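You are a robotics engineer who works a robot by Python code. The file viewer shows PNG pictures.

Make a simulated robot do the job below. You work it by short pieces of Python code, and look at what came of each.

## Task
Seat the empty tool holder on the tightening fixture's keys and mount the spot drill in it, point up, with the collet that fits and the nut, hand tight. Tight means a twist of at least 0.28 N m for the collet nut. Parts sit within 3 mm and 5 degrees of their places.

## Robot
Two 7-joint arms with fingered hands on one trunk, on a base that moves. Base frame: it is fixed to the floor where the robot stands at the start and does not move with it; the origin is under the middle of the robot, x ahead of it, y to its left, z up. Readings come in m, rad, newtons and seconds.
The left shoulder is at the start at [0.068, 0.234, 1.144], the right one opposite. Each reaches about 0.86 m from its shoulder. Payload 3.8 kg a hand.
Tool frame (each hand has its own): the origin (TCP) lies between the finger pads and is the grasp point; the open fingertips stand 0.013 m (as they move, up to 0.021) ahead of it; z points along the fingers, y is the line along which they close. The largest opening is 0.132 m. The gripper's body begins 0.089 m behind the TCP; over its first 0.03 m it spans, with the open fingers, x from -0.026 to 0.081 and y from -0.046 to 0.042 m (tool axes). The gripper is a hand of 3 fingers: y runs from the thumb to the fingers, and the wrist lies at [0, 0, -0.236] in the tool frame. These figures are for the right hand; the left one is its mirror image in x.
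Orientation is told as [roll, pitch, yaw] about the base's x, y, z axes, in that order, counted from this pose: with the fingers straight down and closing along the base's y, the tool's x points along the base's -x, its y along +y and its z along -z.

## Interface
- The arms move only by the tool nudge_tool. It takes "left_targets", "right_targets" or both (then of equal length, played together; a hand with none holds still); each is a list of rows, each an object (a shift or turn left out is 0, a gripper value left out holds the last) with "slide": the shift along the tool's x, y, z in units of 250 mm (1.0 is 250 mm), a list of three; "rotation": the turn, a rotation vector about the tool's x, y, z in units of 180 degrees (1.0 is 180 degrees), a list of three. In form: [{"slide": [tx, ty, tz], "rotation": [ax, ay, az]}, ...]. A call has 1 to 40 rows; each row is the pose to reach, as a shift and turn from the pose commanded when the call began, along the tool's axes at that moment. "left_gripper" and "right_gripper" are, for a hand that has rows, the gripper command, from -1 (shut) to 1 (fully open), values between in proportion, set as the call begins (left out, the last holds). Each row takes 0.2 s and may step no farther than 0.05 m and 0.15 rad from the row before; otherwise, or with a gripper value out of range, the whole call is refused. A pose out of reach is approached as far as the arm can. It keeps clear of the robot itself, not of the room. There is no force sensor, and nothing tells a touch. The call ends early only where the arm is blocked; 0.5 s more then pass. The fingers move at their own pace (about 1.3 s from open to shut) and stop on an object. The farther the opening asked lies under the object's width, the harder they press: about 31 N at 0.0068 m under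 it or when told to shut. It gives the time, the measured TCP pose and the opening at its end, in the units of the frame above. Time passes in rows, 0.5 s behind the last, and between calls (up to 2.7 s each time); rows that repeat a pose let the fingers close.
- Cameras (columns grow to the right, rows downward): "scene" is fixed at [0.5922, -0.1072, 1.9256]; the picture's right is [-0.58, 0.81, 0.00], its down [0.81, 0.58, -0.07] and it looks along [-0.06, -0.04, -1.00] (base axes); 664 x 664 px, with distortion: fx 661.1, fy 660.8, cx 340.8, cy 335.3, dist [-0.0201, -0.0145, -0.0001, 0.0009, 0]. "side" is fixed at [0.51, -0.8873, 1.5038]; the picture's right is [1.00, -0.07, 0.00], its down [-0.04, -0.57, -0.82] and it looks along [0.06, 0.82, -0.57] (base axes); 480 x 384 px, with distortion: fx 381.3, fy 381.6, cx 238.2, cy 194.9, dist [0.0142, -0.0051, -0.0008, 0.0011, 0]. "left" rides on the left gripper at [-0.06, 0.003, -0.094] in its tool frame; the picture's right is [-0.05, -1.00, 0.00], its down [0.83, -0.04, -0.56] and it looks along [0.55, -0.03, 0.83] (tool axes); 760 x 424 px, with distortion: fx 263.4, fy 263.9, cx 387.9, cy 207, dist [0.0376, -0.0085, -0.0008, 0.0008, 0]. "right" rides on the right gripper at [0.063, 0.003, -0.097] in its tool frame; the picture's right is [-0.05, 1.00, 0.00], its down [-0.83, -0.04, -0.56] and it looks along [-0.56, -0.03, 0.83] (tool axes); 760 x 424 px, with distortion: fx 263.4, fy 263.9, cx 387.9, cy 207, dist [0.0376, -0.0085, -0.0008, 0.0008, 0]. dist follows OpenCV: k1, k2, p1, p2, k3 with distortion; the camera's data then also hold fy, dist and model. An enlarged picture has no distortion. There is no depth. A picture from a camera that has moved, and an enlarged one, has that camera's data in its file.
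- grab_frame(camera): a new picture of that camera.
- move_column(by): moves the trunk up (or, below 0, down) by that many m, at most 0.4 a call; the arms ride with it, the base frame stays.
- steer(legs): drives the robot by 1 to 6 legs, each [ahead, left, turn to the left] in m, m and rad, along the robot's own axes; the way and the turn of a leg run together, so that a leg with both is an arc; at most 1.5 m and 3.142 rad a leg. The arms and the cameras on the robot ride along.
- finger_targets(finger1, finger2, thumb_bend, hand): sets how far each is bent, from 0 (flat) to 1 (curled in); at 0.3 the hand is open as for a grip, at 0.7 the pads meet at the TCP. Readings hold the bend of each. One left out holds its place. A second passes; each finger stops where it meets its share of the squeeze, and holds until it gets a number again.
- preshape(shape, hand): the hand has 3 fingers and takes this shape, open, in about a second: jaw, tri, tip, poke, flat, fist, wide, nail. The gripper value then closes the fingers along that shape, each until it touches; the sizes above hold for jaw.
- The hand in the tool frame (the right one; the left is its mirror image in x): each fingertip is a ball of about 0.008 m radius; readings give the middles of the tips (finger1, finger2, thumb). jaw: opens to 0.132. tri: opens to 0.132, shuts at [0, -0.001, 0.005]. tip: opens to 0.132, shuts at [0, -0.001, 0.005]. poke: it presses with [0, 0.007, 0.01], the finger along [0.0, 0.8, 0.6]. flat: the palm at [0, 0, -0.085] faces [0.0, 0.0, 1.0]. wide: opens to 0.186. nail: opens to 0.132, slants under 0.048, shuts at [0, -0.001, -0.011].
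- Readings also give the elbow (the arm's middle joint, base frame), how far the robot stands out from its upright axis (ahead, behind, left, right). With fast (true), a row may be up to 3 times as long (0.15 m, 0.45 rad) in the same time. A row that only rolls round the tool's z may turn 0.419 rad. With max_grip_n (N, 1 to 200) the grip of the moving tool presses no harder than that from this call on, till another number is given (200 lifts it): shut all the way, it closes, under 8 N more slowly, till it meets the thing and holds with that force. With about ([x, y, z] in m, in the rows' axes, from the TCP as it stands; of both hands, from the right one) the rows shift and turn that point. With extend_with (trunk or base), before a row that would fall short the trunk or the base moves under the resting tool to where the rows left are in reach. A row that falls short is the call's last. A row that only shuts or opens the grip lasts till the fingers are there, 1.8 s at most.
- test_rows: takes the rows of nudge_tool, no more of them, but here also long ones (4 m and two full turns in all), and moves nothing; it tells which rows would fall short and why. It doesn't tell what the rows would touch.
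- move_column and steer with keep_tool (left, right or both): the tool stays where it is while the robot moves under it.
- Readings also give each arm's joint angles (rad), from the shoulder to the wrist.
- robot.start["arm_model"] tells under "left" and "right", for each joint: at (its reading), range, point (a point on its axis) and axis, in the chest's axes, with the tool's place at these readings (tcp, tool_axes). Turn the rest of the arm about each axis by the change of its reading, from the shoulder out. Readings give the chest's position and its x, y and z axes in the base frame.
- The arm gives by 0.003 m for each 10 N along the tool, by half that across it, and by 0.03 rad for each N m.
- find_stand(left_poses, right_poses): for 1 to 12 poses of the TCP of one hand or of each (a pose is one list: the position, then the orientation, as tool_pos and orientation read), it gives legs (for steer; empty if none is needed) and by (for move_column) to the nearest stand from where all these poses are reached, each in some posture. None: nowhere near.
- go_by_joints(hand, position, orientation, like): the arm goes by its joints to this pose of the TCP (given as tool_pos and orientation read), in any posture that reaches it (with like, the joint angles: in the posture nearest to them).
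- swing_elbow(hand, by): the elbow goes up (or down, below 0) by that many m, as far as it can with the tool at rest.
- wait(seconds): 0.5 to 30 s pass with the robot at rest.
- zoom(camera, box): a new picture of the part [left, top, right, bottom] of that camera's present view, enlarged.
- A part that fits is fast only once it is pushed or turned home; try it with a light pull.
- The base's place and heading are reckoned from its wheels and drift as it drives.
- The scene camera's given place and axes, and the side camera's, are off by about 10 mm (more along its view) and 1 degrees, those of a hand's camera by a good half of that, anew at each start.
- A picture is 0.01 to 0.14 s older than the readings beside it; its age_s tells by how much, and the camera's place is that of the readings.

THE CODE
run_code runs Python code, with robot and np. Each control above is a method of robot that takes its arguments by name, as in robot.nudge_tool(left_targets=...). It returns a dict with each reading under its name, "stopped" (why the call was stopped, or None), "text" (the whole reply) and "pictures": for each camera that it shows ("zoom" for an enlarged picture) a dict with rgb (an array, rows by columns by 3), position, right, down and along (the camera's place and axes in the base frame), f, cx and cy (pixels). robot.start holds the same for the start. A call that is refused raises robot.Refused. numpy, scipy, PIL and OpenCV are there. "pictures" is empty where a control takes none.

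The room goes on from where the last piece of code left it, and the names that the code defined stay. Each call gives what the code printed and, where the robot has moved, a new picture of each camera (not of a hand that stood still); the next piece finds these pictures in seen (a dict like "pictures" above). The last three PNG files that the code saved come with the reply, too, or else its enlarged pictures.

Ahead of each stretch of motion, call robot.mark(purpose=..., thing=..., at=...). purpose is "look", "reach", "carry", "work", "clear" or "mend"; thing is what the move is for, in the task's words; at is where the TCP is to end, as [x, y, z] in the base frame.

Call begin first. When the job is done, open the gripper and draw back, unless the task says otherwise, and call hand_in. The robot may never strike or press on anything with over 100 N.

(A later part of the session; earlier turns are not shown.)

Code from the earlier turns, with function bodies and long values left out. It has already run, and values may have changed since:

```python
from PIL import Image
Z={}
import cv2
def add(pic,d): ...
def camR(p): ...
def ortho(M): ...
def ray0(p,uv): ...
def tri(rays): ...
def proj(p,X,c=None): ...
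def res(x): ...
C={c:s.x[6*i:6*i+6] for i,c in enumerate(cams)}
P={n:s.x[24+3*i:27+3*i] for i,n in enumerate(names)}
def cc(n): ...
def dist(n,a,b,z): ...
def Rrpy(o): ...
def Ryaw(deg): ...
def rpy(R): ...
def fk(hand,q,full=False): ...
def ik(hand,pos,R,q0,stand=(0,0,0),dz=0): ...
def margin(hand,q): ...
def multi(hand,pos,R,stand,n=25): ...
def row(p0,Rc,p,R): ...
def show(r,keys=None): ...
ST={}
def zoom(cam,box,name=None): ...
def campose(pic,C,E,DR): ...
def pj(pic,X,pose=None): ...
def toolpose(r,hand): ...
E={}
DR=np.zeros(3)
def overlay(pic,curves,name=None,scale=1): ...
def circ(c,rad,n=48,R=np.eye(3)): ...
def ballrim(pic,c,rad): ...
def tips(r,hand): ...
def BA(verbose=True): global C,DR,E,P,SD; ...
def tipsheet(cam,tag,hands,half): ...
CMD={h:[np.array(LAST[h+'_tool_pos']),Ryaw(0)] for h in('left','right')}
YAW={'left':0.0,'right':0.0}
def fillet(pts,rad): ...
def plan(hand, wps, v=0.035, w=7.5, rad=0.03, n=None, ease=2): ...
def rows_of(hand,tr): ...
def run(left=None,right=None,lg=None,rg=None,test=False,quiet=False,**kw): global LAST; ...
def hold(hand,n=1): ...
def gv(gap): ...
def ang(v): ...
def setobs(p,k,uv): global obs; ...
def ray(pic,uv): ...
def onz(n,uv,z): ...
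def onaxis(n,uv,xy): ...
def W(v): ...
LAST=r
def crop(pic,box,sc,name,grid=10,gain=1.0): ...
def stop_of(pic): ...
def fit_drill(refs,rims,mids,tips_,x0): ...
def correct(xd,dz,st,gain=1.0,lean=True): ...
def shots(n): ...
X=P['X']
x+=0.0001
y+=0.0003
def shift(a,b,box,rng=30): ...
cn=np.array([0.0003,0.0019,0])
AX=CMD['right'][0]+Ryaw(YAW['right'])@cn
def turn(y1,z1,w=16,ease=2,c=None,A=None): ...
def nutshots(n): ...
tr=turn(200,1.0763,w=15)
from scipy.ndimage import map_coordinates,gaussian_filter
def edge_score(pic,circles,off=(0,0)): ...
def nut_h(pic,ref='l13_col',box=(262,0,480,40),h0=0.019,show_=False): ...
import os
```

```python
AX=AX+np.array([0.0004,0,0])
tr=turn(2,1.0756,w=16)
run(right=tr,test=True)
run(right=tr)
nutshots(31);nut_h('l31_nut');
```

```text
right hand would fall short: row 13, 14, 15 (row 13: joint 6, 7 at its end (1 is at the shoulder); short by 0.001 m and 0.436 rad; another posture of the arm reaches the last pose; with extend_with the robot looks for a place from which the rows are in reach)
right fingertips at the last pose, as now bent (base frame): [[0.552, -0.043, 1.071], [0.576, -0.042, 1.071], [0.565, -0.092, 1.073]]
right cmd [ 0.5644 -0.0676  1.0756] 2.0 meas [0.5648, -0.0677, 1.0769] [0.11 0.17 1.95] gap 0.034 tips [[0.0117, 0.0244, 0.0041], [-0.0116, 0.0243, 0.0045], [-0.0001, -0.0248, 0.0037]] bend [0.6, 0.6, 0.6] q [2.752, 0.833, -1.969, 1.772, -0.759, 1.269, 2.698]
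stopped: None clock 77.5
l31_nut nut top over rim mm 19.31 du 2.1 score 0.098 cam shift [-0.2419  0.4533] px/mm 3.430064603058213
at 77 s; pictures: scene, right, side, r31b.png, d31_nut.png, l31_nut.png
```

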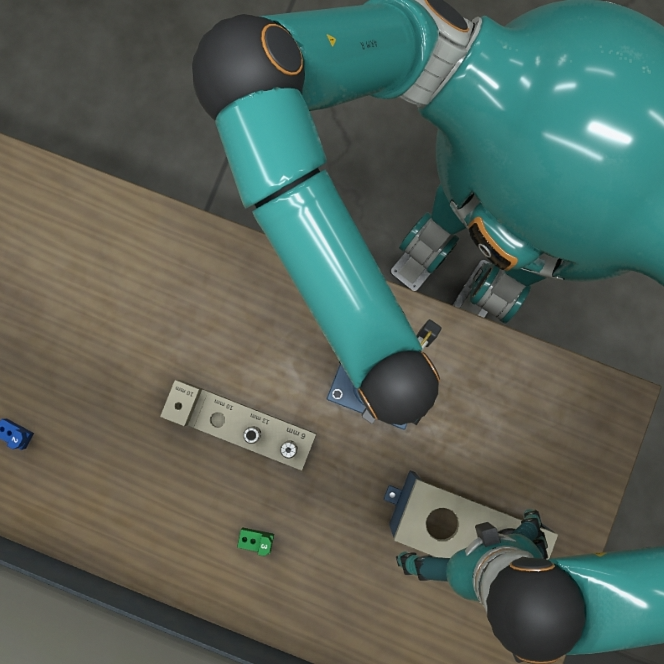

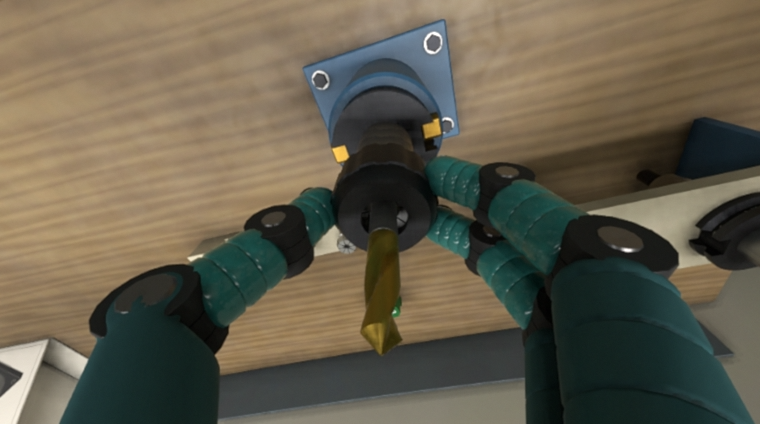

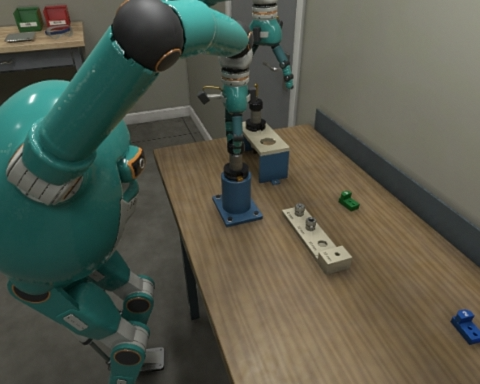

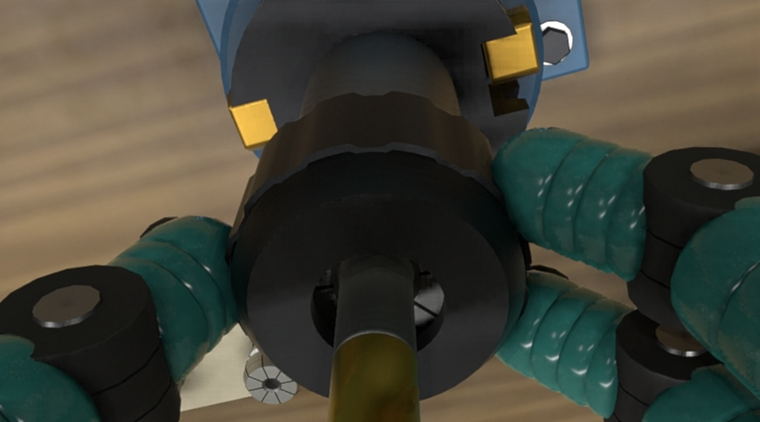

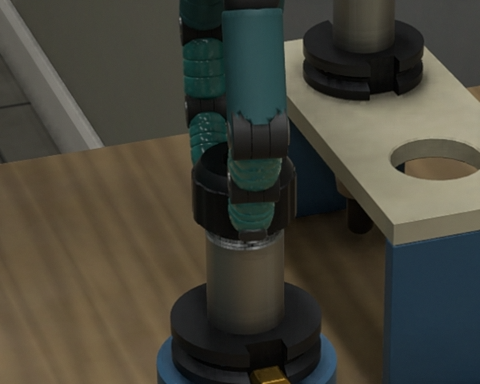

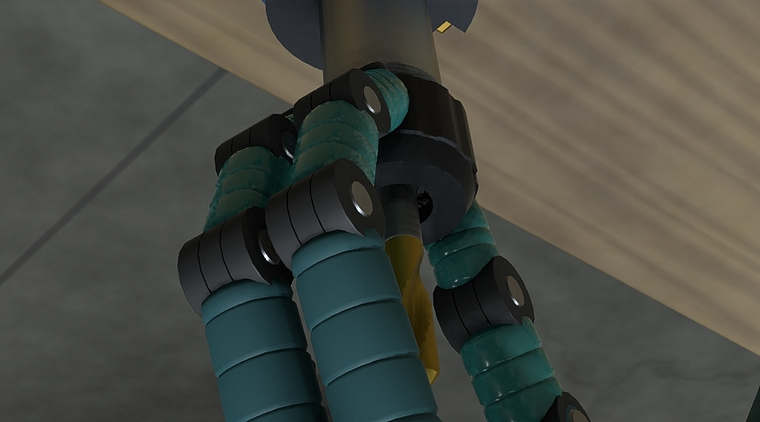

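```python
D2=P['D2'];print('loaded nut top over rim',onaxis('l1_load',(328,271),D2)[0]-P['H'][2],onaxis('d_hold2',(230,141),D2)[0]-P['H'][2],onaxis('s_rack',(514.5,466),D2)[0]-P['H'][2])
def regrip(y1,z):
    tr=np.vstack([hold('right',2),turn(y1,z,w=22,ease=2)])
    run(right=tr,rg=gv(0.058))
    run(right=hold('right',1),rg=-1)
regrip(322,1.0762)
nutshots(32);nut_h('l32_nut');
```

```text
loaded nut top over rim 0.015965772116449006 0.017372171268805525 0.014787894284924219
right cmd [ 0.5631 -0.0674  1.0762] 322.0 meas [0.5644, -0.0677, 1.0769] [ -0.17  -0.06 -37.82] gap 0.0574 tips [[0.012, 0.0365, 0.0052], [-0.012, 0.0365, 0.0052], [0.0009, -0.0378, 0.0039]] bend [0.53, 0.53, 0.52] q [2.147, 0.822, -1.145, 1.775, -1.206, 1.765, -2.56]
stopped: None clock 82.6
right cmd [ 0.5631 -0.0674  1.0762] 322.0 meas [0.5633, -0.0678, 1.0749] [ -0.17  -0.06 -37.93] gap 0.0346 tips [[0.0124, 0.0256, 0.0046], [-0.0122, 0.0254, 0.0052], [-0.0007, -0.0246, 0.0041]] bend [0.6, 0.6, 0.6] q [2.147, 0.822, -1.145, 1.777, -1.206, 1.765, -2.555]
stopped: None clock 84.1
l32_nut nut top over rim mm 19.44 du 2.6 score 0.11 cam shift [-0.3105  0.474 ] px/mm 3.430064603058213
at 84 s; pictures: scene, right, side, r32b.png, d32_nut.png, l32_nut.png
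```

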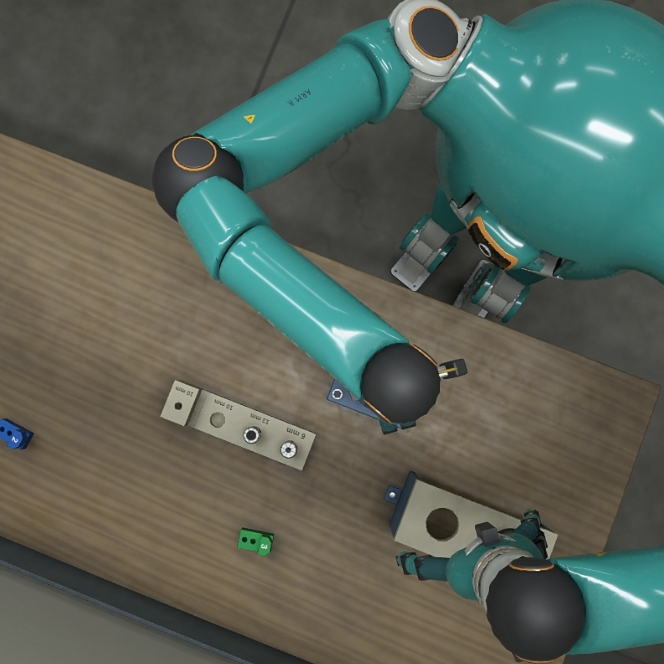

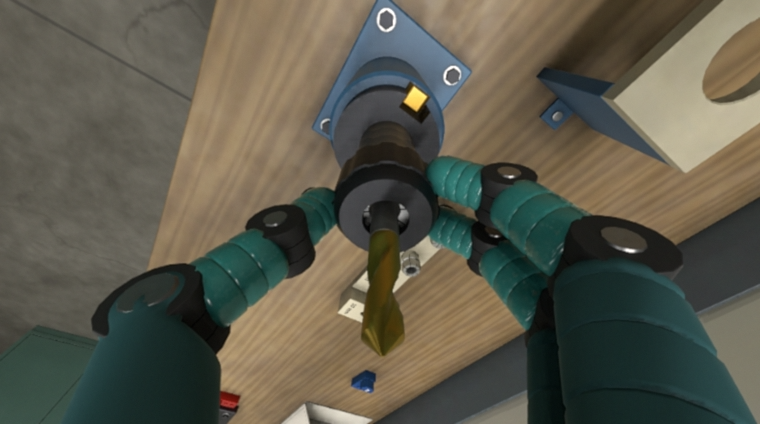

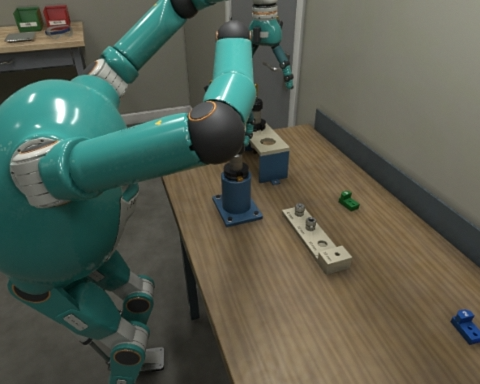

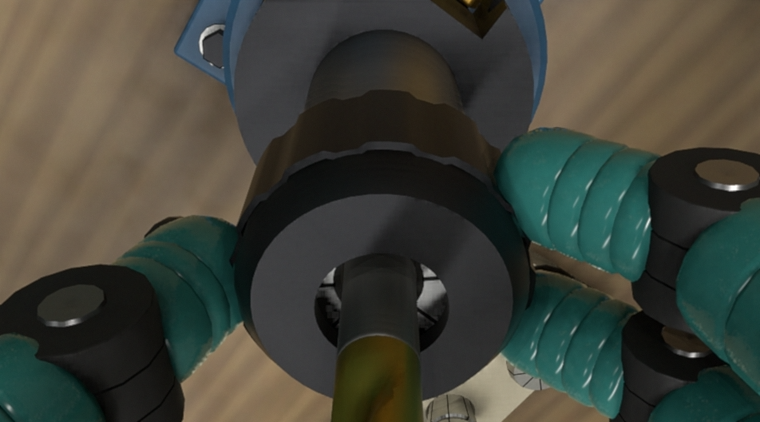

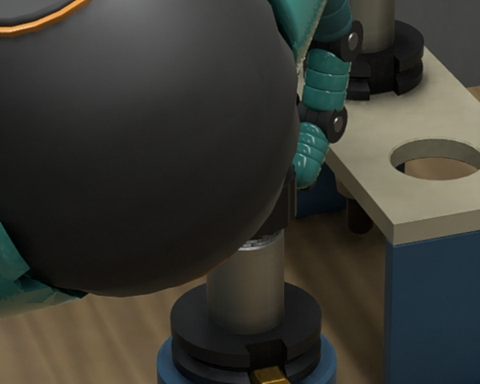

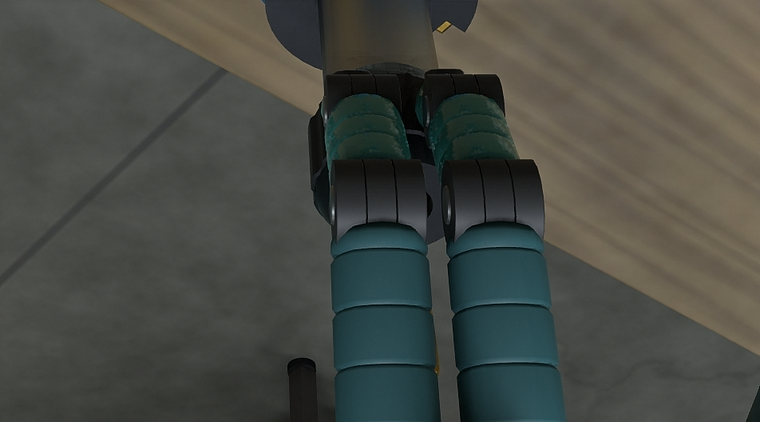

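```python
def lag():
    return (np.degrees(LAST['right_orientation'][2])-YAW['right']+180)%360-180
run(right=turn(165,1.0755,w=15));print('lag deg',lag())
nutshots(33);nut_h('l33_nut')
if lag()<0.4:
    run(right=turn(2,1.0748,w=15));print('lag deg',lag())
    nutshots(34);nut_h('l34_nut')
```

```text
right cmd [ 0.5642 -0.0638  1.0755] 165.0 meas [0.565, -0.0641, 1.0754] [  0.17   0.   165.18] gap 0.0339 tips [[0.0124, 0.0256, 0.0046], [-0.0122, 0.0254, 0.0052], [-0.0007, -0.0246, 0.0041]] bend [0.6, 0.6, 0.6] q [2.433, 0.873, -1.529, 1.768, -1.019, 1.515, 0.058]
stopped: None clock 87.5
lag deg 0.18373233621633744
l33_nut nut top over rim mm 18.75 du 1.5 score 0.099 cam shift [-0.904  -0.1497] px/mm 3.430064603058213
right cmd [ 0.5644 -0.0676  1.0748] 2.0 meas [0.5652, -0.0674, 1.075] [0.06 0.06 2.12] gap 0.034 tips [[0.0124, 0.0256, 0.0046], [-0.0122, 0.0254, 0.0052], [-0.0007, -0.0246, 0.0041]] bend [0.6, 0.6, 0.6] q [2.723, 0.836, -1.946, 1.777, -0.782, 1.271, 2.712]
stopped: None clock 90.6
lag deg 0.11994384198405328
l34_nut nut top over rim mm 18.1 du 0.9 score 0.096 cam shift [-2.0515  0.071 ] px/mm 3.430064603058213
at 91 s; pictures: scene, right, side, r34b.png, d34_nut.png, l34_nut.png
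```

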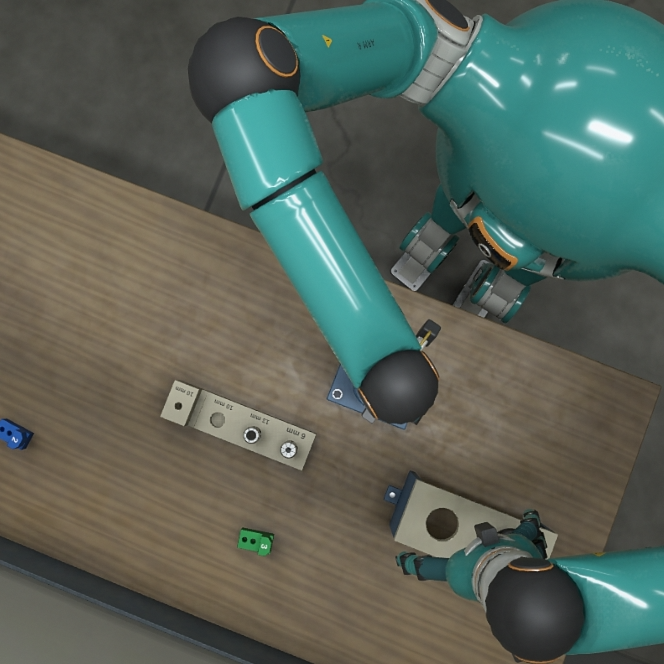

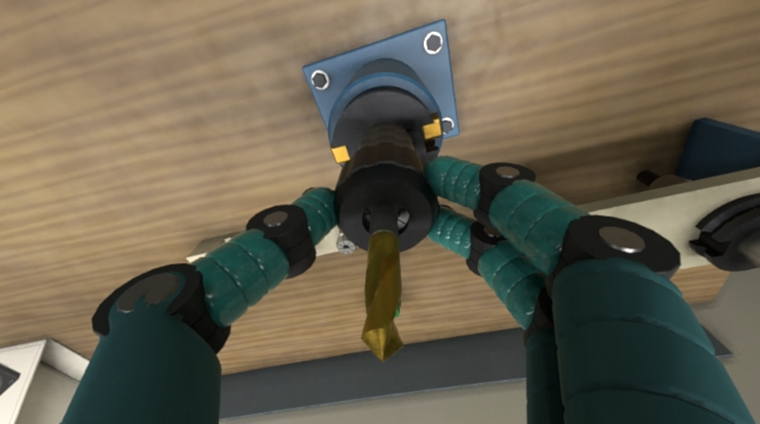

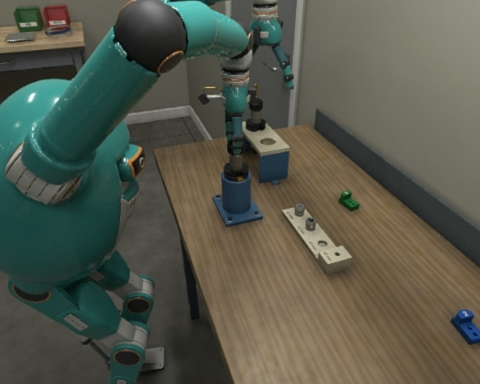

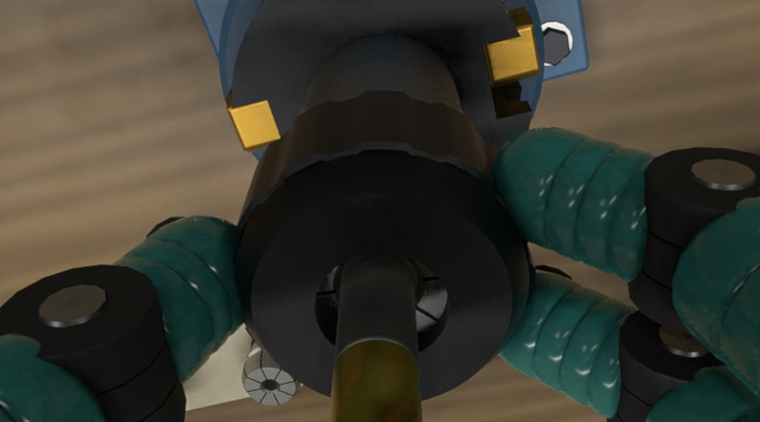

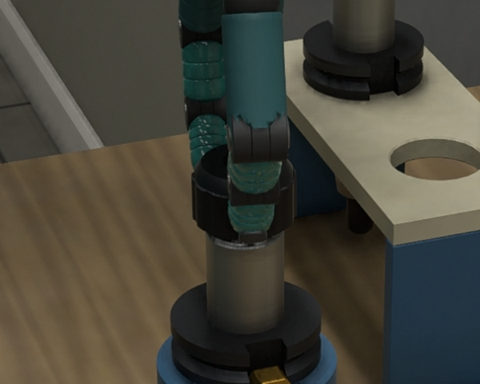

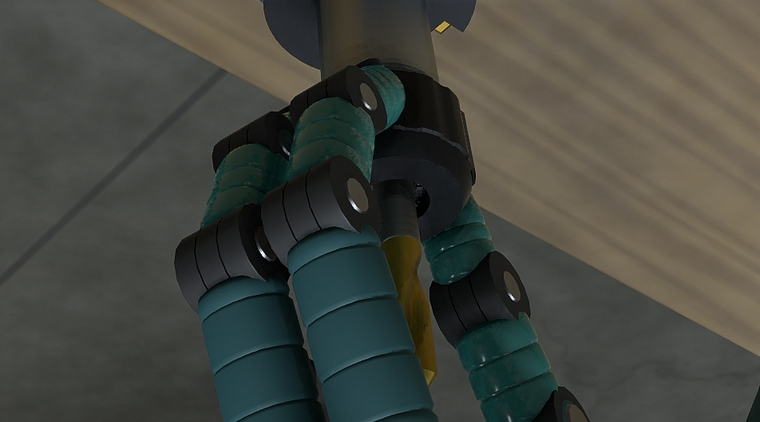

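```python
regrip(322,1.075)
nutshots(35)
n=36
for y1 in (215,108,2):
    run(right=turn(y1,CMD['right'][0][2]-0.00045,w=13,ease=1.5));print('lag deg',lag())
    nutshots(n);nut_h(f'l{n}_nut');n+=1
    if lag()>0.42 or LAST['stopped']: break
Image.fromarray(np.vstack([np.clip(Z[f'r{k}b']['rgb'][60:260,200:560]*2.0,0,255).astype(np.uint8) for k in range(35,n)])).save('c1.png')
```

```text
right cmd [ 0.5631 -0.0674  1.075 ] 322.0 meas [0.5625, -0.0672, 1.0757] [  0.     0.   -37.76] gap 0.0569 tips [[0.0118, 0.0357, 0.005], [-0.0118, 0.0368, 0.0057], [-0.0004, -0.0379, 0.004]] bend [0.53, 0.53, 0.53] q [2.117, 0.815, -1.119, 1.778, -1.223, 1.778, -2.552]
stopped: None clock 95.6
right cmd [ 0.5631 -0.0674  1.075 ] 322.0 meas [0.5624, -0.0671, 1.0752] [ -0.06  -0.06 -37.93] gap 0.0338 tips [[0.012, 0.0245, 0.0048], [-0.0118, 0.0255, 0.0058], [-0.0002, -0.0245, 0.0041]] bend [0.6, 0.6, 0.6] q [2.117, 0.815, -1.119, 1.78, -1.223, 1.778, -2.55]
stopped: None clock 97.3
right cmd [ 0.5627 -0.0643  1.0745] 215.0 meas [0.5631, -0.0642, 1.0749] [   0.17    0.17 -145.24] gap 0.0334 tips [[0.012, 0.0245, 0.0048], [-0.0118, 0.0255, 0.0058], [-0.0004, -0.0242, 0.0031]] bend [0.6, 0.6, 0.6] q [2.327, 0.866, -1.389, 1.782, -1.094, 1.593, -0.749]
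stopped: None clock 99.8
lag deg -0.24480106566369386
l36_nut nut top over rim mm 17.7 du 0.5 score 0.158 cam shift [-0.9775  0.9597] px/mm 3.430064603058213
right cmd [ 0.5657 -0.0648  1.0741] 108.0 meas [0.5657, -0.065, 1.0744] [  0.34   0.06 108.12] gap 0.0331 tips [[0.012, 0.0245, 0.0048], [-0.0118, 0.0255, 0.0058], [-0.0004, -0.0242, 0.0031]] bend [0.6, 0.6, 0.6] q [2.543, 0.871, -1.679, 1.763, -0.939, 1.431, 0.99]
stopped: None clock 102.0
lag deg 0.11713594118634774
l37_nut nut top over rim mm 17.35 du 0.7 score 0.132 cam shift [-2.0409  0.1441] px/mm 3.430064603058213
right cmd [ 0.5644 -0.0676  1.0736] 2.0 meas [0.5647, -0.0672, 1.0736] [0.11 0.   2.18] gap 0.0334 tips [[0.012, 0.0245, 0.0048], [-0.0118, 0.0255, 0.0058], [-0.0004, -0.0242, 0.0031]] bend [0.6, 0.6, 0.6] q [2.754, 0.827, -1.983, 1.777, -0.756, 1.251, 2.691]
stopped: None clock 104.3
lag deg 0.17723962149713657
l38_nut nut top over rim mm 16.88 du 1.0 score 0.093 cam shift [-2.13   -0.7243] px/mm 3.430064603058213
at 104 s; pictures: scene, side, d38_nut.png, l38_nut.png, c1.png
```

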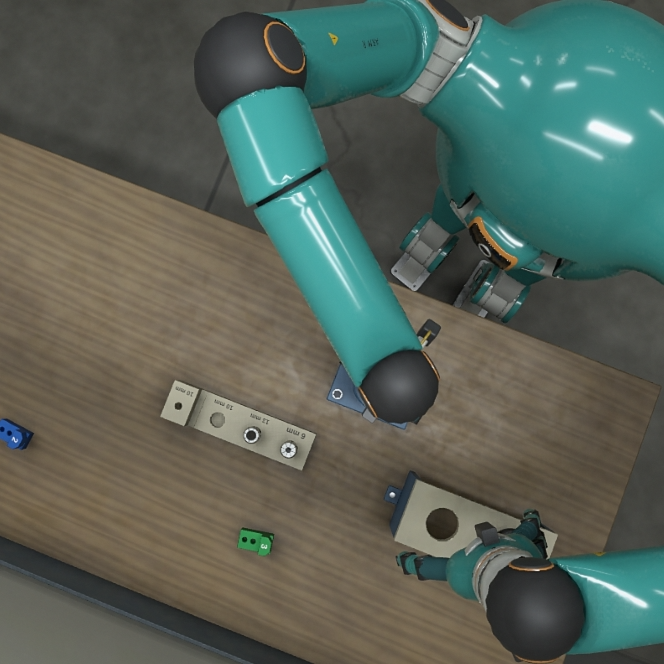

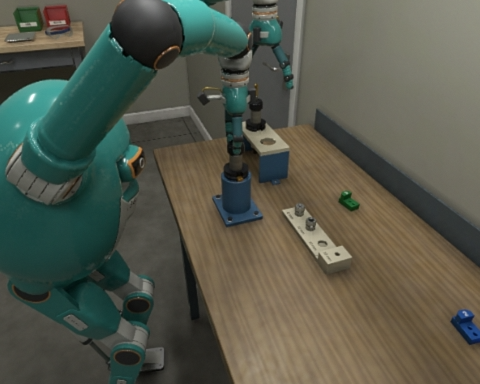

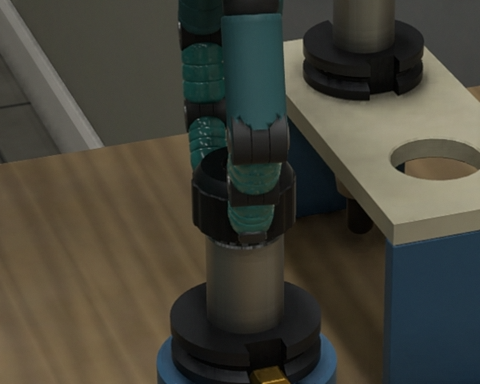

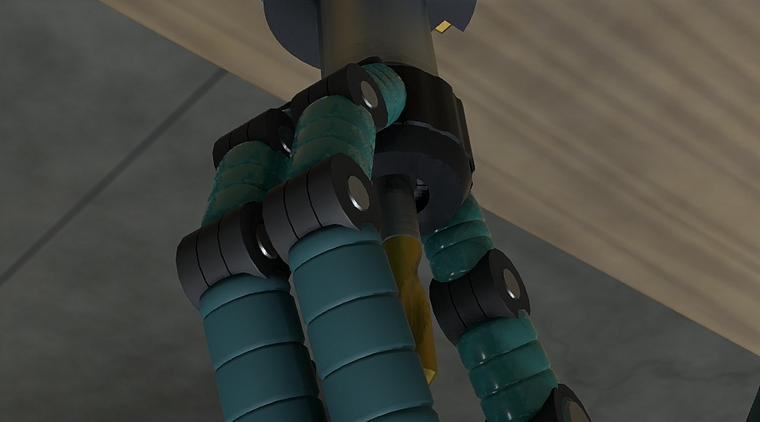

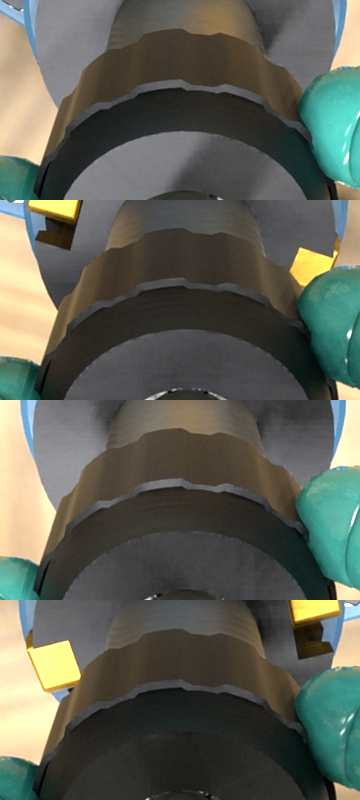

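```python
regrip(322,1.0738)
nutshots(39)
def knurl(a,b): 
    s,m=shift(a,b,(300,85,470,175),28);return s,m
n=40
for y1 in (258,194,130,66,2):
    run(right=turn(y1,CMD['right'][0][2]-0.00027,w=10,ease=1.5));print('lag deg',lag())
    nutshots(n);nut_h(f'l{n}_nut');s,m=knurl('r39b',f'r{n}b');print('knurl shift',s,m);n+=1
    if lag()>0.42 or LAST['stopped'] or abs(s[0])>8: break
Image.fromarray(np.vstack([np.clip(Z[f'r{k}b']['rgb'][60:260,200:560]*2.0,0,255).astype(np.uint8) for k in range(39,n)])).save('c1.png')
```

```text
right cmd [ 0.5631 -0.0674  1.0738] 322.0 meas [0.5635, -0.0674, 1.0738] [  0.06  -0.06 -37.99] gap 0.0578 tips [[0.0114, 0.0373, 0.0053], [-0.0117, 0.037, 0.0045], [0.0002, -0.038, 0.0033]] bend [0.53, 0.52, 0.52] q [2.131, 0.815, -1.107, 1.782, -1.22, 1.789, -2.539]
stopped: None clock 110.1
right cmd [ 0.5631 -0.0674  1.0738] 322.0 meas [0.5634, -0.0661, 1.0734] [  0.06  -0.06 -37.99] gap 0.0345 tips [[0.013, 0.025, 0.0055], [-0.0121, 0.0254, 0.0051], [0.0008, -0.0241, 0.003]] bend [0.6, 0.6, 0.6] q [2.131, 0.815, -1.107, 1.784, -1.222, 1.789, -2.538]
stopped: None clock 111.8
right cmd [ 0.5621 -0.0656  1.0735] 258.0 meas [0.5624, -0.0642, 1.073] [   0.29    0.   -102.62] gap 0.0338 tips [[0.013, 0.025, 0.0055], [-0.0121, 0.0254, 0.0051], [-0.0008, -0.0242, 0.0028]] bend [0.6, 0.6, 0.6] q [2.194, 0.838, -1.216, 1.785, -1.18, 1.705, -1.44]
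stopped: None clock 113.9
lag deg -0.6167411079304657
l40_nut nut top over rim mm 16.49 du 0.2 score 0.162 cam shift [-1.1205  1.1015] px/mm 3.430064603058213
knurl shift [-3.2482  0.7683] 0.70601165
right cmd [ 0.5633 -0.0639  1.0733] 194.0 meas [0.5656, -0.0639, 1.0729] [   0.11    0.17 -166.33] gap 0.0336 tips [[0.0123, 0.024, 0.004], [-0.0121, 0.0254, 0.0051], [-0.0008, -0.0242, 0.0028]] bend [0.6, 0.6, 0.6] q [2.297, 0.859, -1.37, 1.778, -1.112, 1.602, -0.379]
stopped: None clock 115.9
lag deg -0.3296479264779464
l41_nut nut top over rim mm 16.44 du 0.9 score 0.138 cam shift [-1.7767 -0.2112] px/mm 3.430064603058213
knurl shift [1.6299 1.3083] 0.75008786
right cmd [ 0.5653 -0.0642  1.073 ] 130.0 meas [0.5662, -0.0653, 1.0719] [  0.23   0.   130.12] gap 0.0334 tips [[0.0123, 0.024, 0.004], [-0.0121, 0.0254, 0.0051], [0.0, -0.0242, 0.0032]] bend [0.6, 0.6, 0.6] q [2.447, 0.873, -1.552, 1.766, -1.011, 1.503, 0.66]
stopped: None clock 117.9
lag deg 0.11871527420996131
Traceback (most recent call last):
  File "code67", line 9, in <module>
    nutshots(n);nut_h(f'l{n}_nut');s,m=knurl('r39b',f'r{n}b');print('knurl shift',s,m);n+=1
                ~~~~~^^^^^^^^^^^^^
  File "code62", line 12, in nut_h
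    Z['l13_tmp']=dict(Z[ref]);sh,_=shift(ref,pic,(262,4,320,60),3)
                                   ~~~~~^^^^^^^^^^^^^^^^^^^^^^^^^^
  File "code60", line 10, in shift
    return np.array([x0+i+sub(*m[j,i-1:i+2])-box[0],y0+j+sub(*m[j-1:j+2,i])-box[1]]),m.max()
                          ~~~^^^^^^^^^^^^^^^
TypeError: shift.<locals>.sub() missing 3 required positional arguments: 'a', 'b', and 'c'
at 118 s; pictures: scene, right, side, r42b.png, d42_nut.png, l42_nut.png
```

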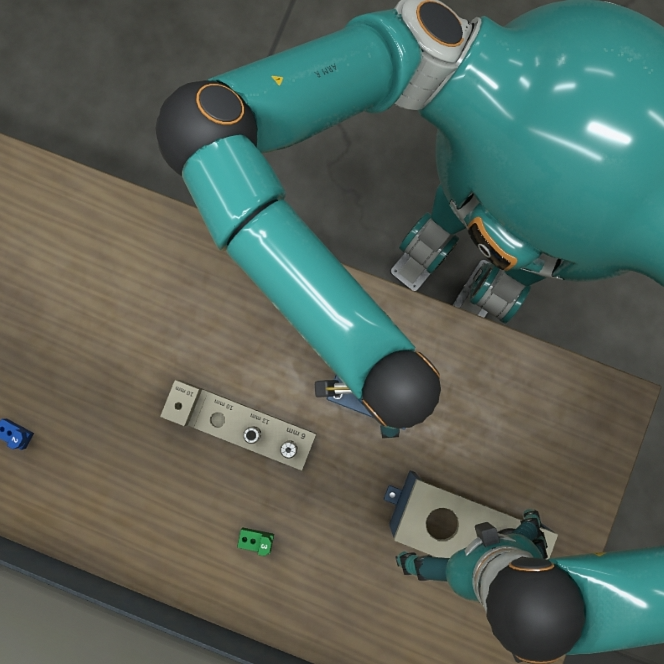

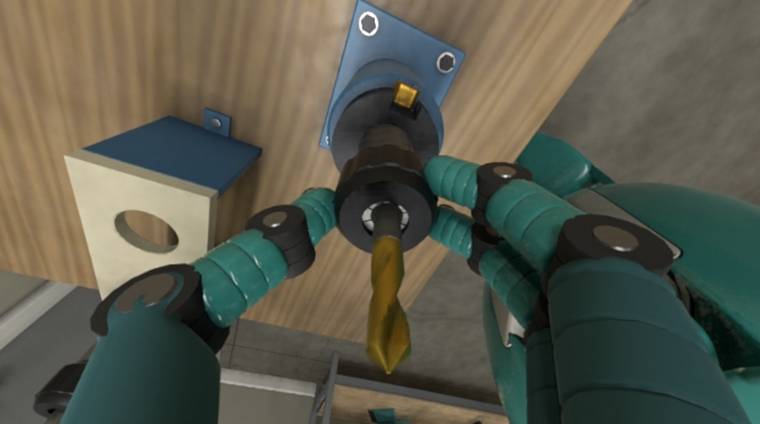

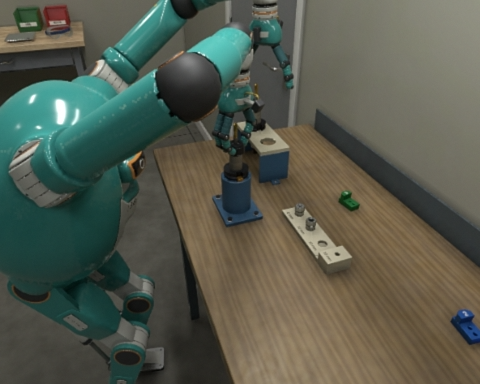

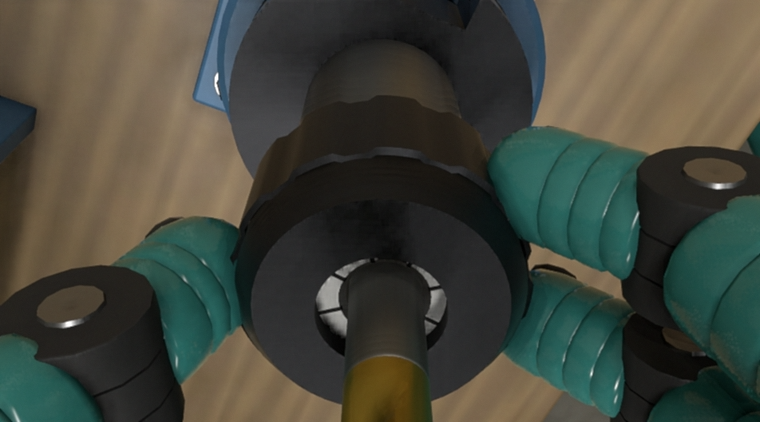

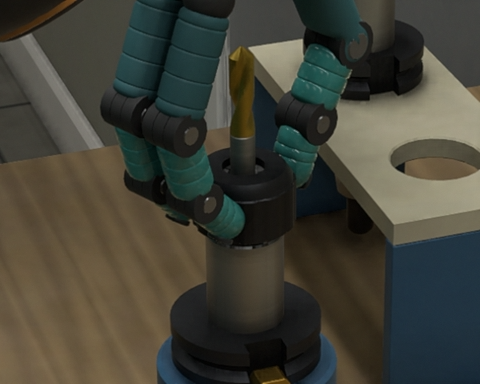

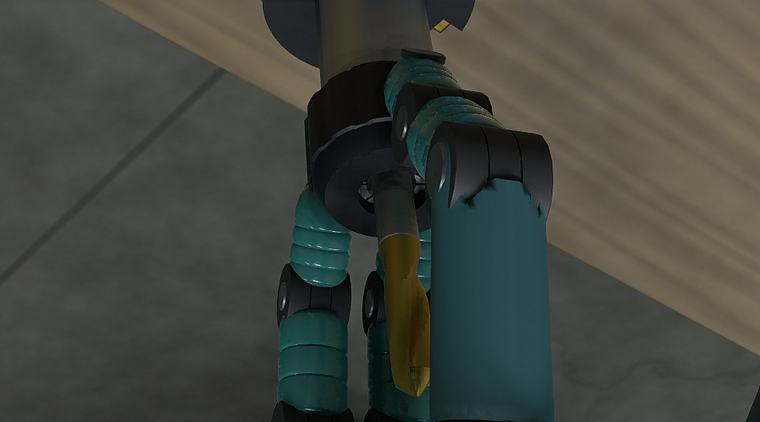

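```python
_shift=shift
def shift(a,b,box,rng=30):
    A=cv2.cvtColor(Z[a]['rgb'],cv2.COLOR_RGB2GRAY).astype(np.float32);B=cv2.cvtColor(Z[b]['rgb'],cv2.COLOR_RGB2GRAY).astype(np.float32)
    rng=max(rng,6)
    T=A[box[1]:box[3],box[0]:box[2]];x0=max(0,box[0]-rng);y0=max(0,box[1]-rng);S=B[y0:box[3]+rng,x0:box[2]+rng]
    m=cv2.matchTemplate(S,T,cv2.TM_CCOEFF_NORMED);j,i=np.unravel_index(m.argmax(),m.shape)
    def sub(v): return 0.5*(v[0]-v[2])/(v[0]-2*v[1]+v[2]) if len(v)==3 else 0
    return np.array([x0+i+sub(m[j,max(i-1,0):i+2])-box[0],y0+j+sub(m[max(j-1,0):j+2,i])-box[1]]),m.max()
nut_h('l42_nut');print(knurl('r39b','r42b'))
Image.fromarray(np.vstack([np.clip(Z[f'r{k}b']['rgb'][60:260,200:560]*2.0,0,255).astype(np.uint8) for k in range(39,43)])).save('c1.png')
```

```text
l42_nut nut top over rim mm 15.93 du 0.5 score 0.12 cam shift [-2.6691 -1.4723] px/mm 3.430064603058213
(array([-3.9599,  1.3739]), np.float32(0.85297763))
at 118 s; pictures: c1.png
```

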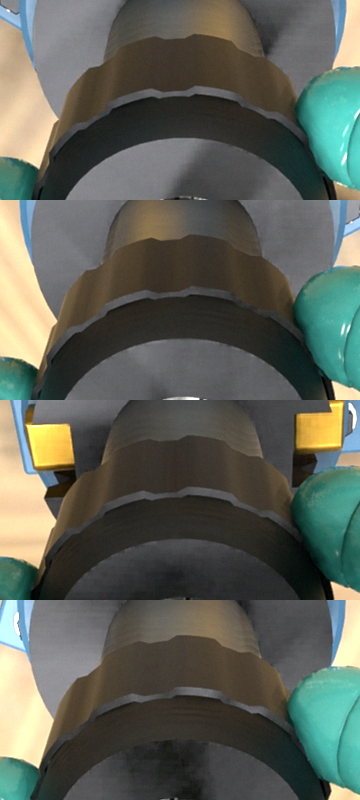

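```python
n=43
for y1 in (66,2):
    run(right=turn(y1,CMD['right'][0][2]-0.00027,w=10,ease=1.5));print('lag deg',lag())
    nutshots(n);nut_h(f'l{n}_nut');s,m=knurl('r39b',f'r{n}b');print('knurl shift',s,m);n+=1
    if lag()>0.42 or LAST['stopped'] or abs(s[0])>10: break
Image.fromarray(np.vstack([np.clip(Z[f'r{k}b']['rgb'][60:260,200:560]*2.0,0,255).astype(np.uint8) for k in range(42,n)])).save('c1.png')
```

```text
right cmd [ 0.5659 -0.0662  1.0727] 66.0 meas [0.5648, -0.0692, 1.0727] [ 0.46  0.34 66.69] gap 0.0328 tips [[0.0124, 0.0209, 0.0042], [-0.0128, 0.0263, 0.005], [0.0, -0.0242, 0.0032]] bend [0.63, 0.59, 0.6] q [2.569, 0.874, -1.731, 1.775, -0.913, 1.396, 1.691]
stopped: None clock 119.9
lag deg 0.6922873532278118
l43_nut nut top over rim mm 15.11 du -0.2 score 0.128 cam shift [-3.1618 -2.6527] px/mm 3.430064603058213
knurl shift [ 5.7224 28.    ] 0.3708468
at 120 s; pictures: scene, right, side, d43_nut.png, l43_nut.png, c1.png
```

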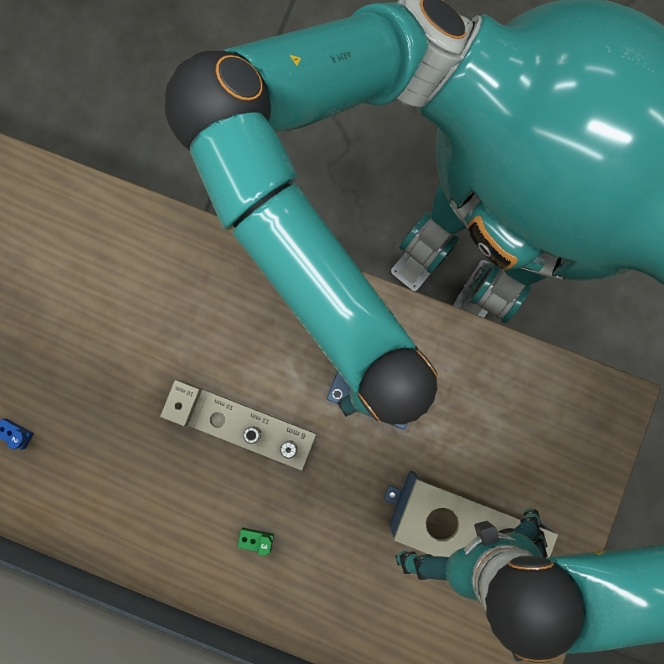

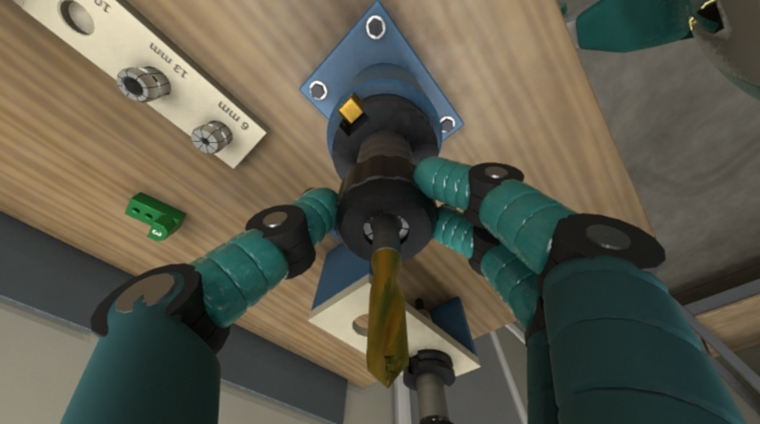

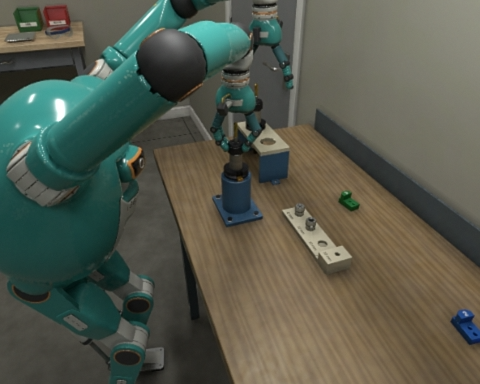

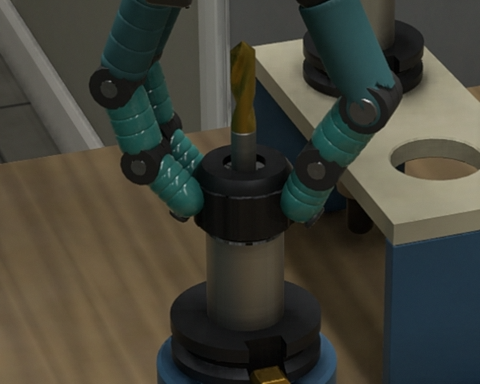

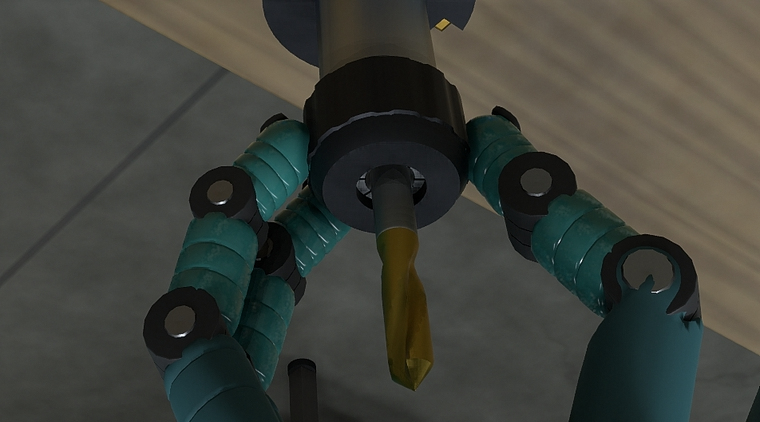

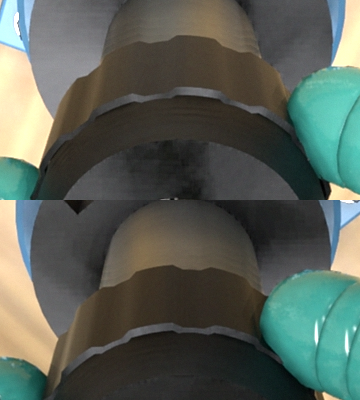

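```python
def unwrap(pic,c,a0,a1,r0=0.0185,r1=0.0222,gain=2.2):
    A=np.radians(np.arange(a0,a1,0.2));Rr=np.linspace(r0,r1,50)
    pts=np.stack([c[0]+np.outer(Rr,np.cos(A)),c[1]+np.outer(Rr,np.sin(A)),np.full((len(Rr),len(A)),c[2])],-1)
    uv=pj(pic,pts).astype(np.float32)
    im=cv2.remap(Z[pic]['rgb'],uv[...,0],uv[...,1],cv2.INTER_CUBIC)
    return np.clip(im*gain,0,255).astype(np.uint8)
def fit_top(pic,h,rngu=14,rngv=50):
    G=gaussian_filter(np.log(cv2.cvtColor(Z[pic]['rgb'],cv2.COLOR_RGB2GRAY).astype(float)+12),1.0);gy,gx=np.gradient(G)
    c0=np.array([X[0],X[1],X[2]+h]);best=[]
    for dx in np.arange(-0.004,0.00401,0.0002):
        for dy in np.arange(-0.004,0.00401,0.0002):
            s=0
            for rad in(0.0087,0.0168):
                uv=pj(pic,circ(c0+[dx,dy,0],rad,90),POSE);t=np.roll(uv,-1,0)-np.roll(uv,1,0);nn=np.stack([t[:,1],-t[:,0]],1);nn/=np.linalg.norm(nn,axis=1)[:,None];u2=uv[:,::-1].T
                s+=np.minimum(np.abs(map_coordinates(gx,u2,order=1)*nn[:,0]+map_coordinates(gy,u2,order=1)*nn[:,1]),0.1).mean()
            best.append((s,dx,dy))
    s,dx,dy=max(best);return c0+[dx,dy,0]
rows_=[]
for k,h in((39,0.0167),(41,0.0162),(42,0.0159),(43,0.0157)):
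    pic=f'r{k}b';POSE=campose(pic,C,E,DR);c=fit_top(pic,h);yw=np.degrees(ST[pic]['right_orientation'][2]);print(pic,c-X,yw)
    rows_.append(unwrap(pic,c-[0,0,0.0053],yw+180-75,yw+180+75))
im=np.vstack(rows_);Image.fromarray(im).resize((1500,600)).save('c1.png')
crop('l43_nut',(290,40,490,250),4,'c2',gain=2.2)
print(shift('d42_nut','d43_nut',(225,42,258,100),12),shift('d42_nut','d43_nut',(175,290,240,370),12))
```

```text
r39b [0.0004 0.0012 0.0167] -37.98710181717358
r41b [0.0016 0.0018 0.0162] -166.32964792647797
r42b [0.0008 0.0012 0.0159] 130.11871527420996
r43b [0.0024 0.004  0.0157] 66.69228735322783
(array([ 1.3339, -0.4549]), np.float32(0.7736445)) (array([ 0.3958, -2.3569]), np.float32(0.9303821))
at 120 s; pictures: c1.png, c2.png
```

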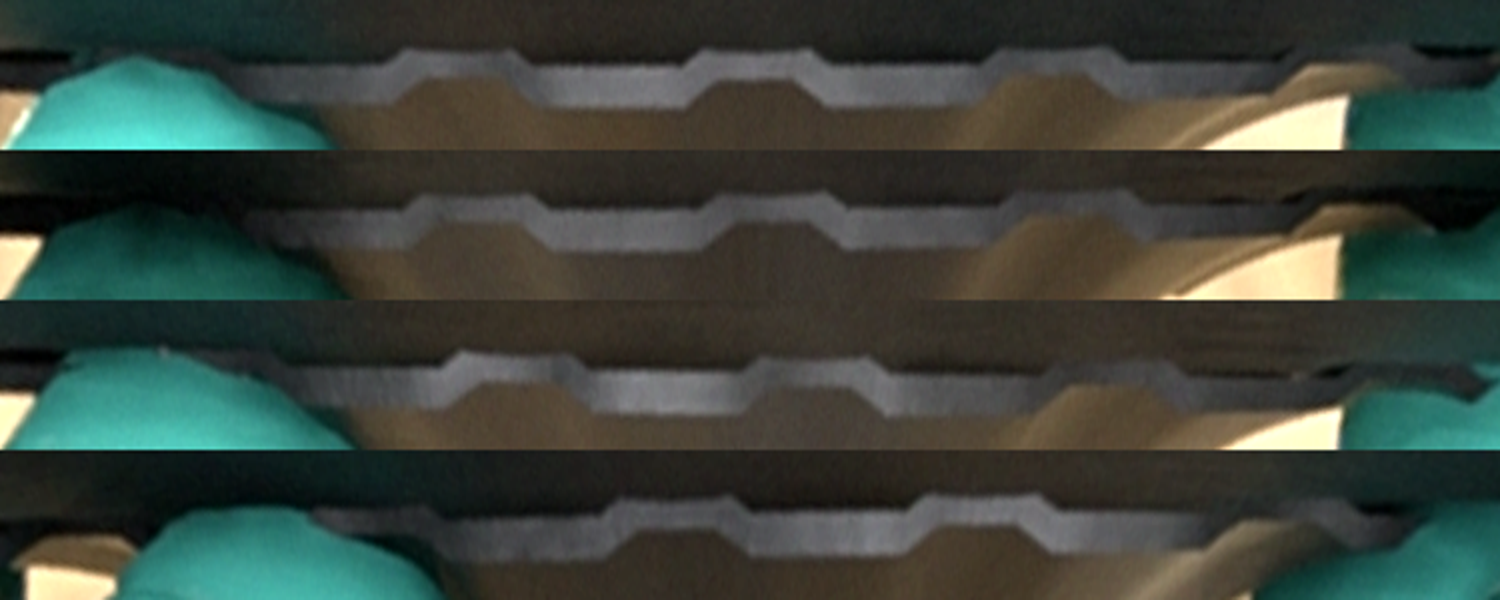

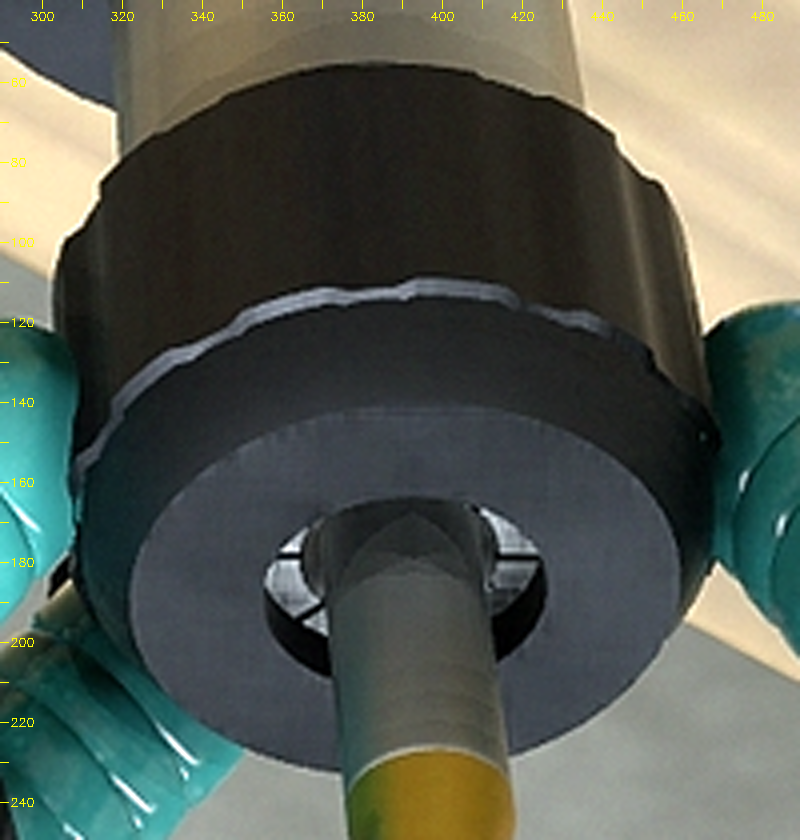

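```python
tr=np.vstack([hold('right',2),turn(125,1.0728,w=16,ease=1.5)])
run(right=tr,rg=gv(0.058))
nutshots(44);nut_h('l44_nut');print('lag',lag())
zoom('right',[330,60,480,150],'r44c')
print(shift('d42_nut','d44_nut',(175,290,240,370),12),shift('d29_nut','d44_nut',(175,290,240,370),12),shift('d29_nut','d44_nut',(228,42,256,100),12))
```

```text
right cmd [ 0.5654 -0.0643  1.0728] 125.0 meas [0.5658, -0.0654, 1.0733] [  0.     0.17 125.13] gap 0.0582 tips [[0.0124, 0.0369, 0.0049], [-0.0118, 0.0375, 0.0056], [-0.0007, -0.0382, 0.0039]] bend [0.52, 0.53, 0.52] q [2.449, 0.874, -1.562, 1.772, -1.009, 1.489, 0.744]
stopped: None clock 122.8
l44_nut nut top over rim mm 16.22 du 1.1 score 0.143 cam shift [-1.946  -0.9601] px/mm 3.430064603058213
lag 0.1339824565718004
(array([-0.071 , -0.2173]), np.float32(0.98896664)) (array([-0.2362, -0.9812]), np.float32(0.98708797)) (array([-0.25  , -0.0798]), np.float32(0.9287415))
at 123 s; pictures: scene, right, side, d44_nut.png, l44_nut.png, r44c.png
```

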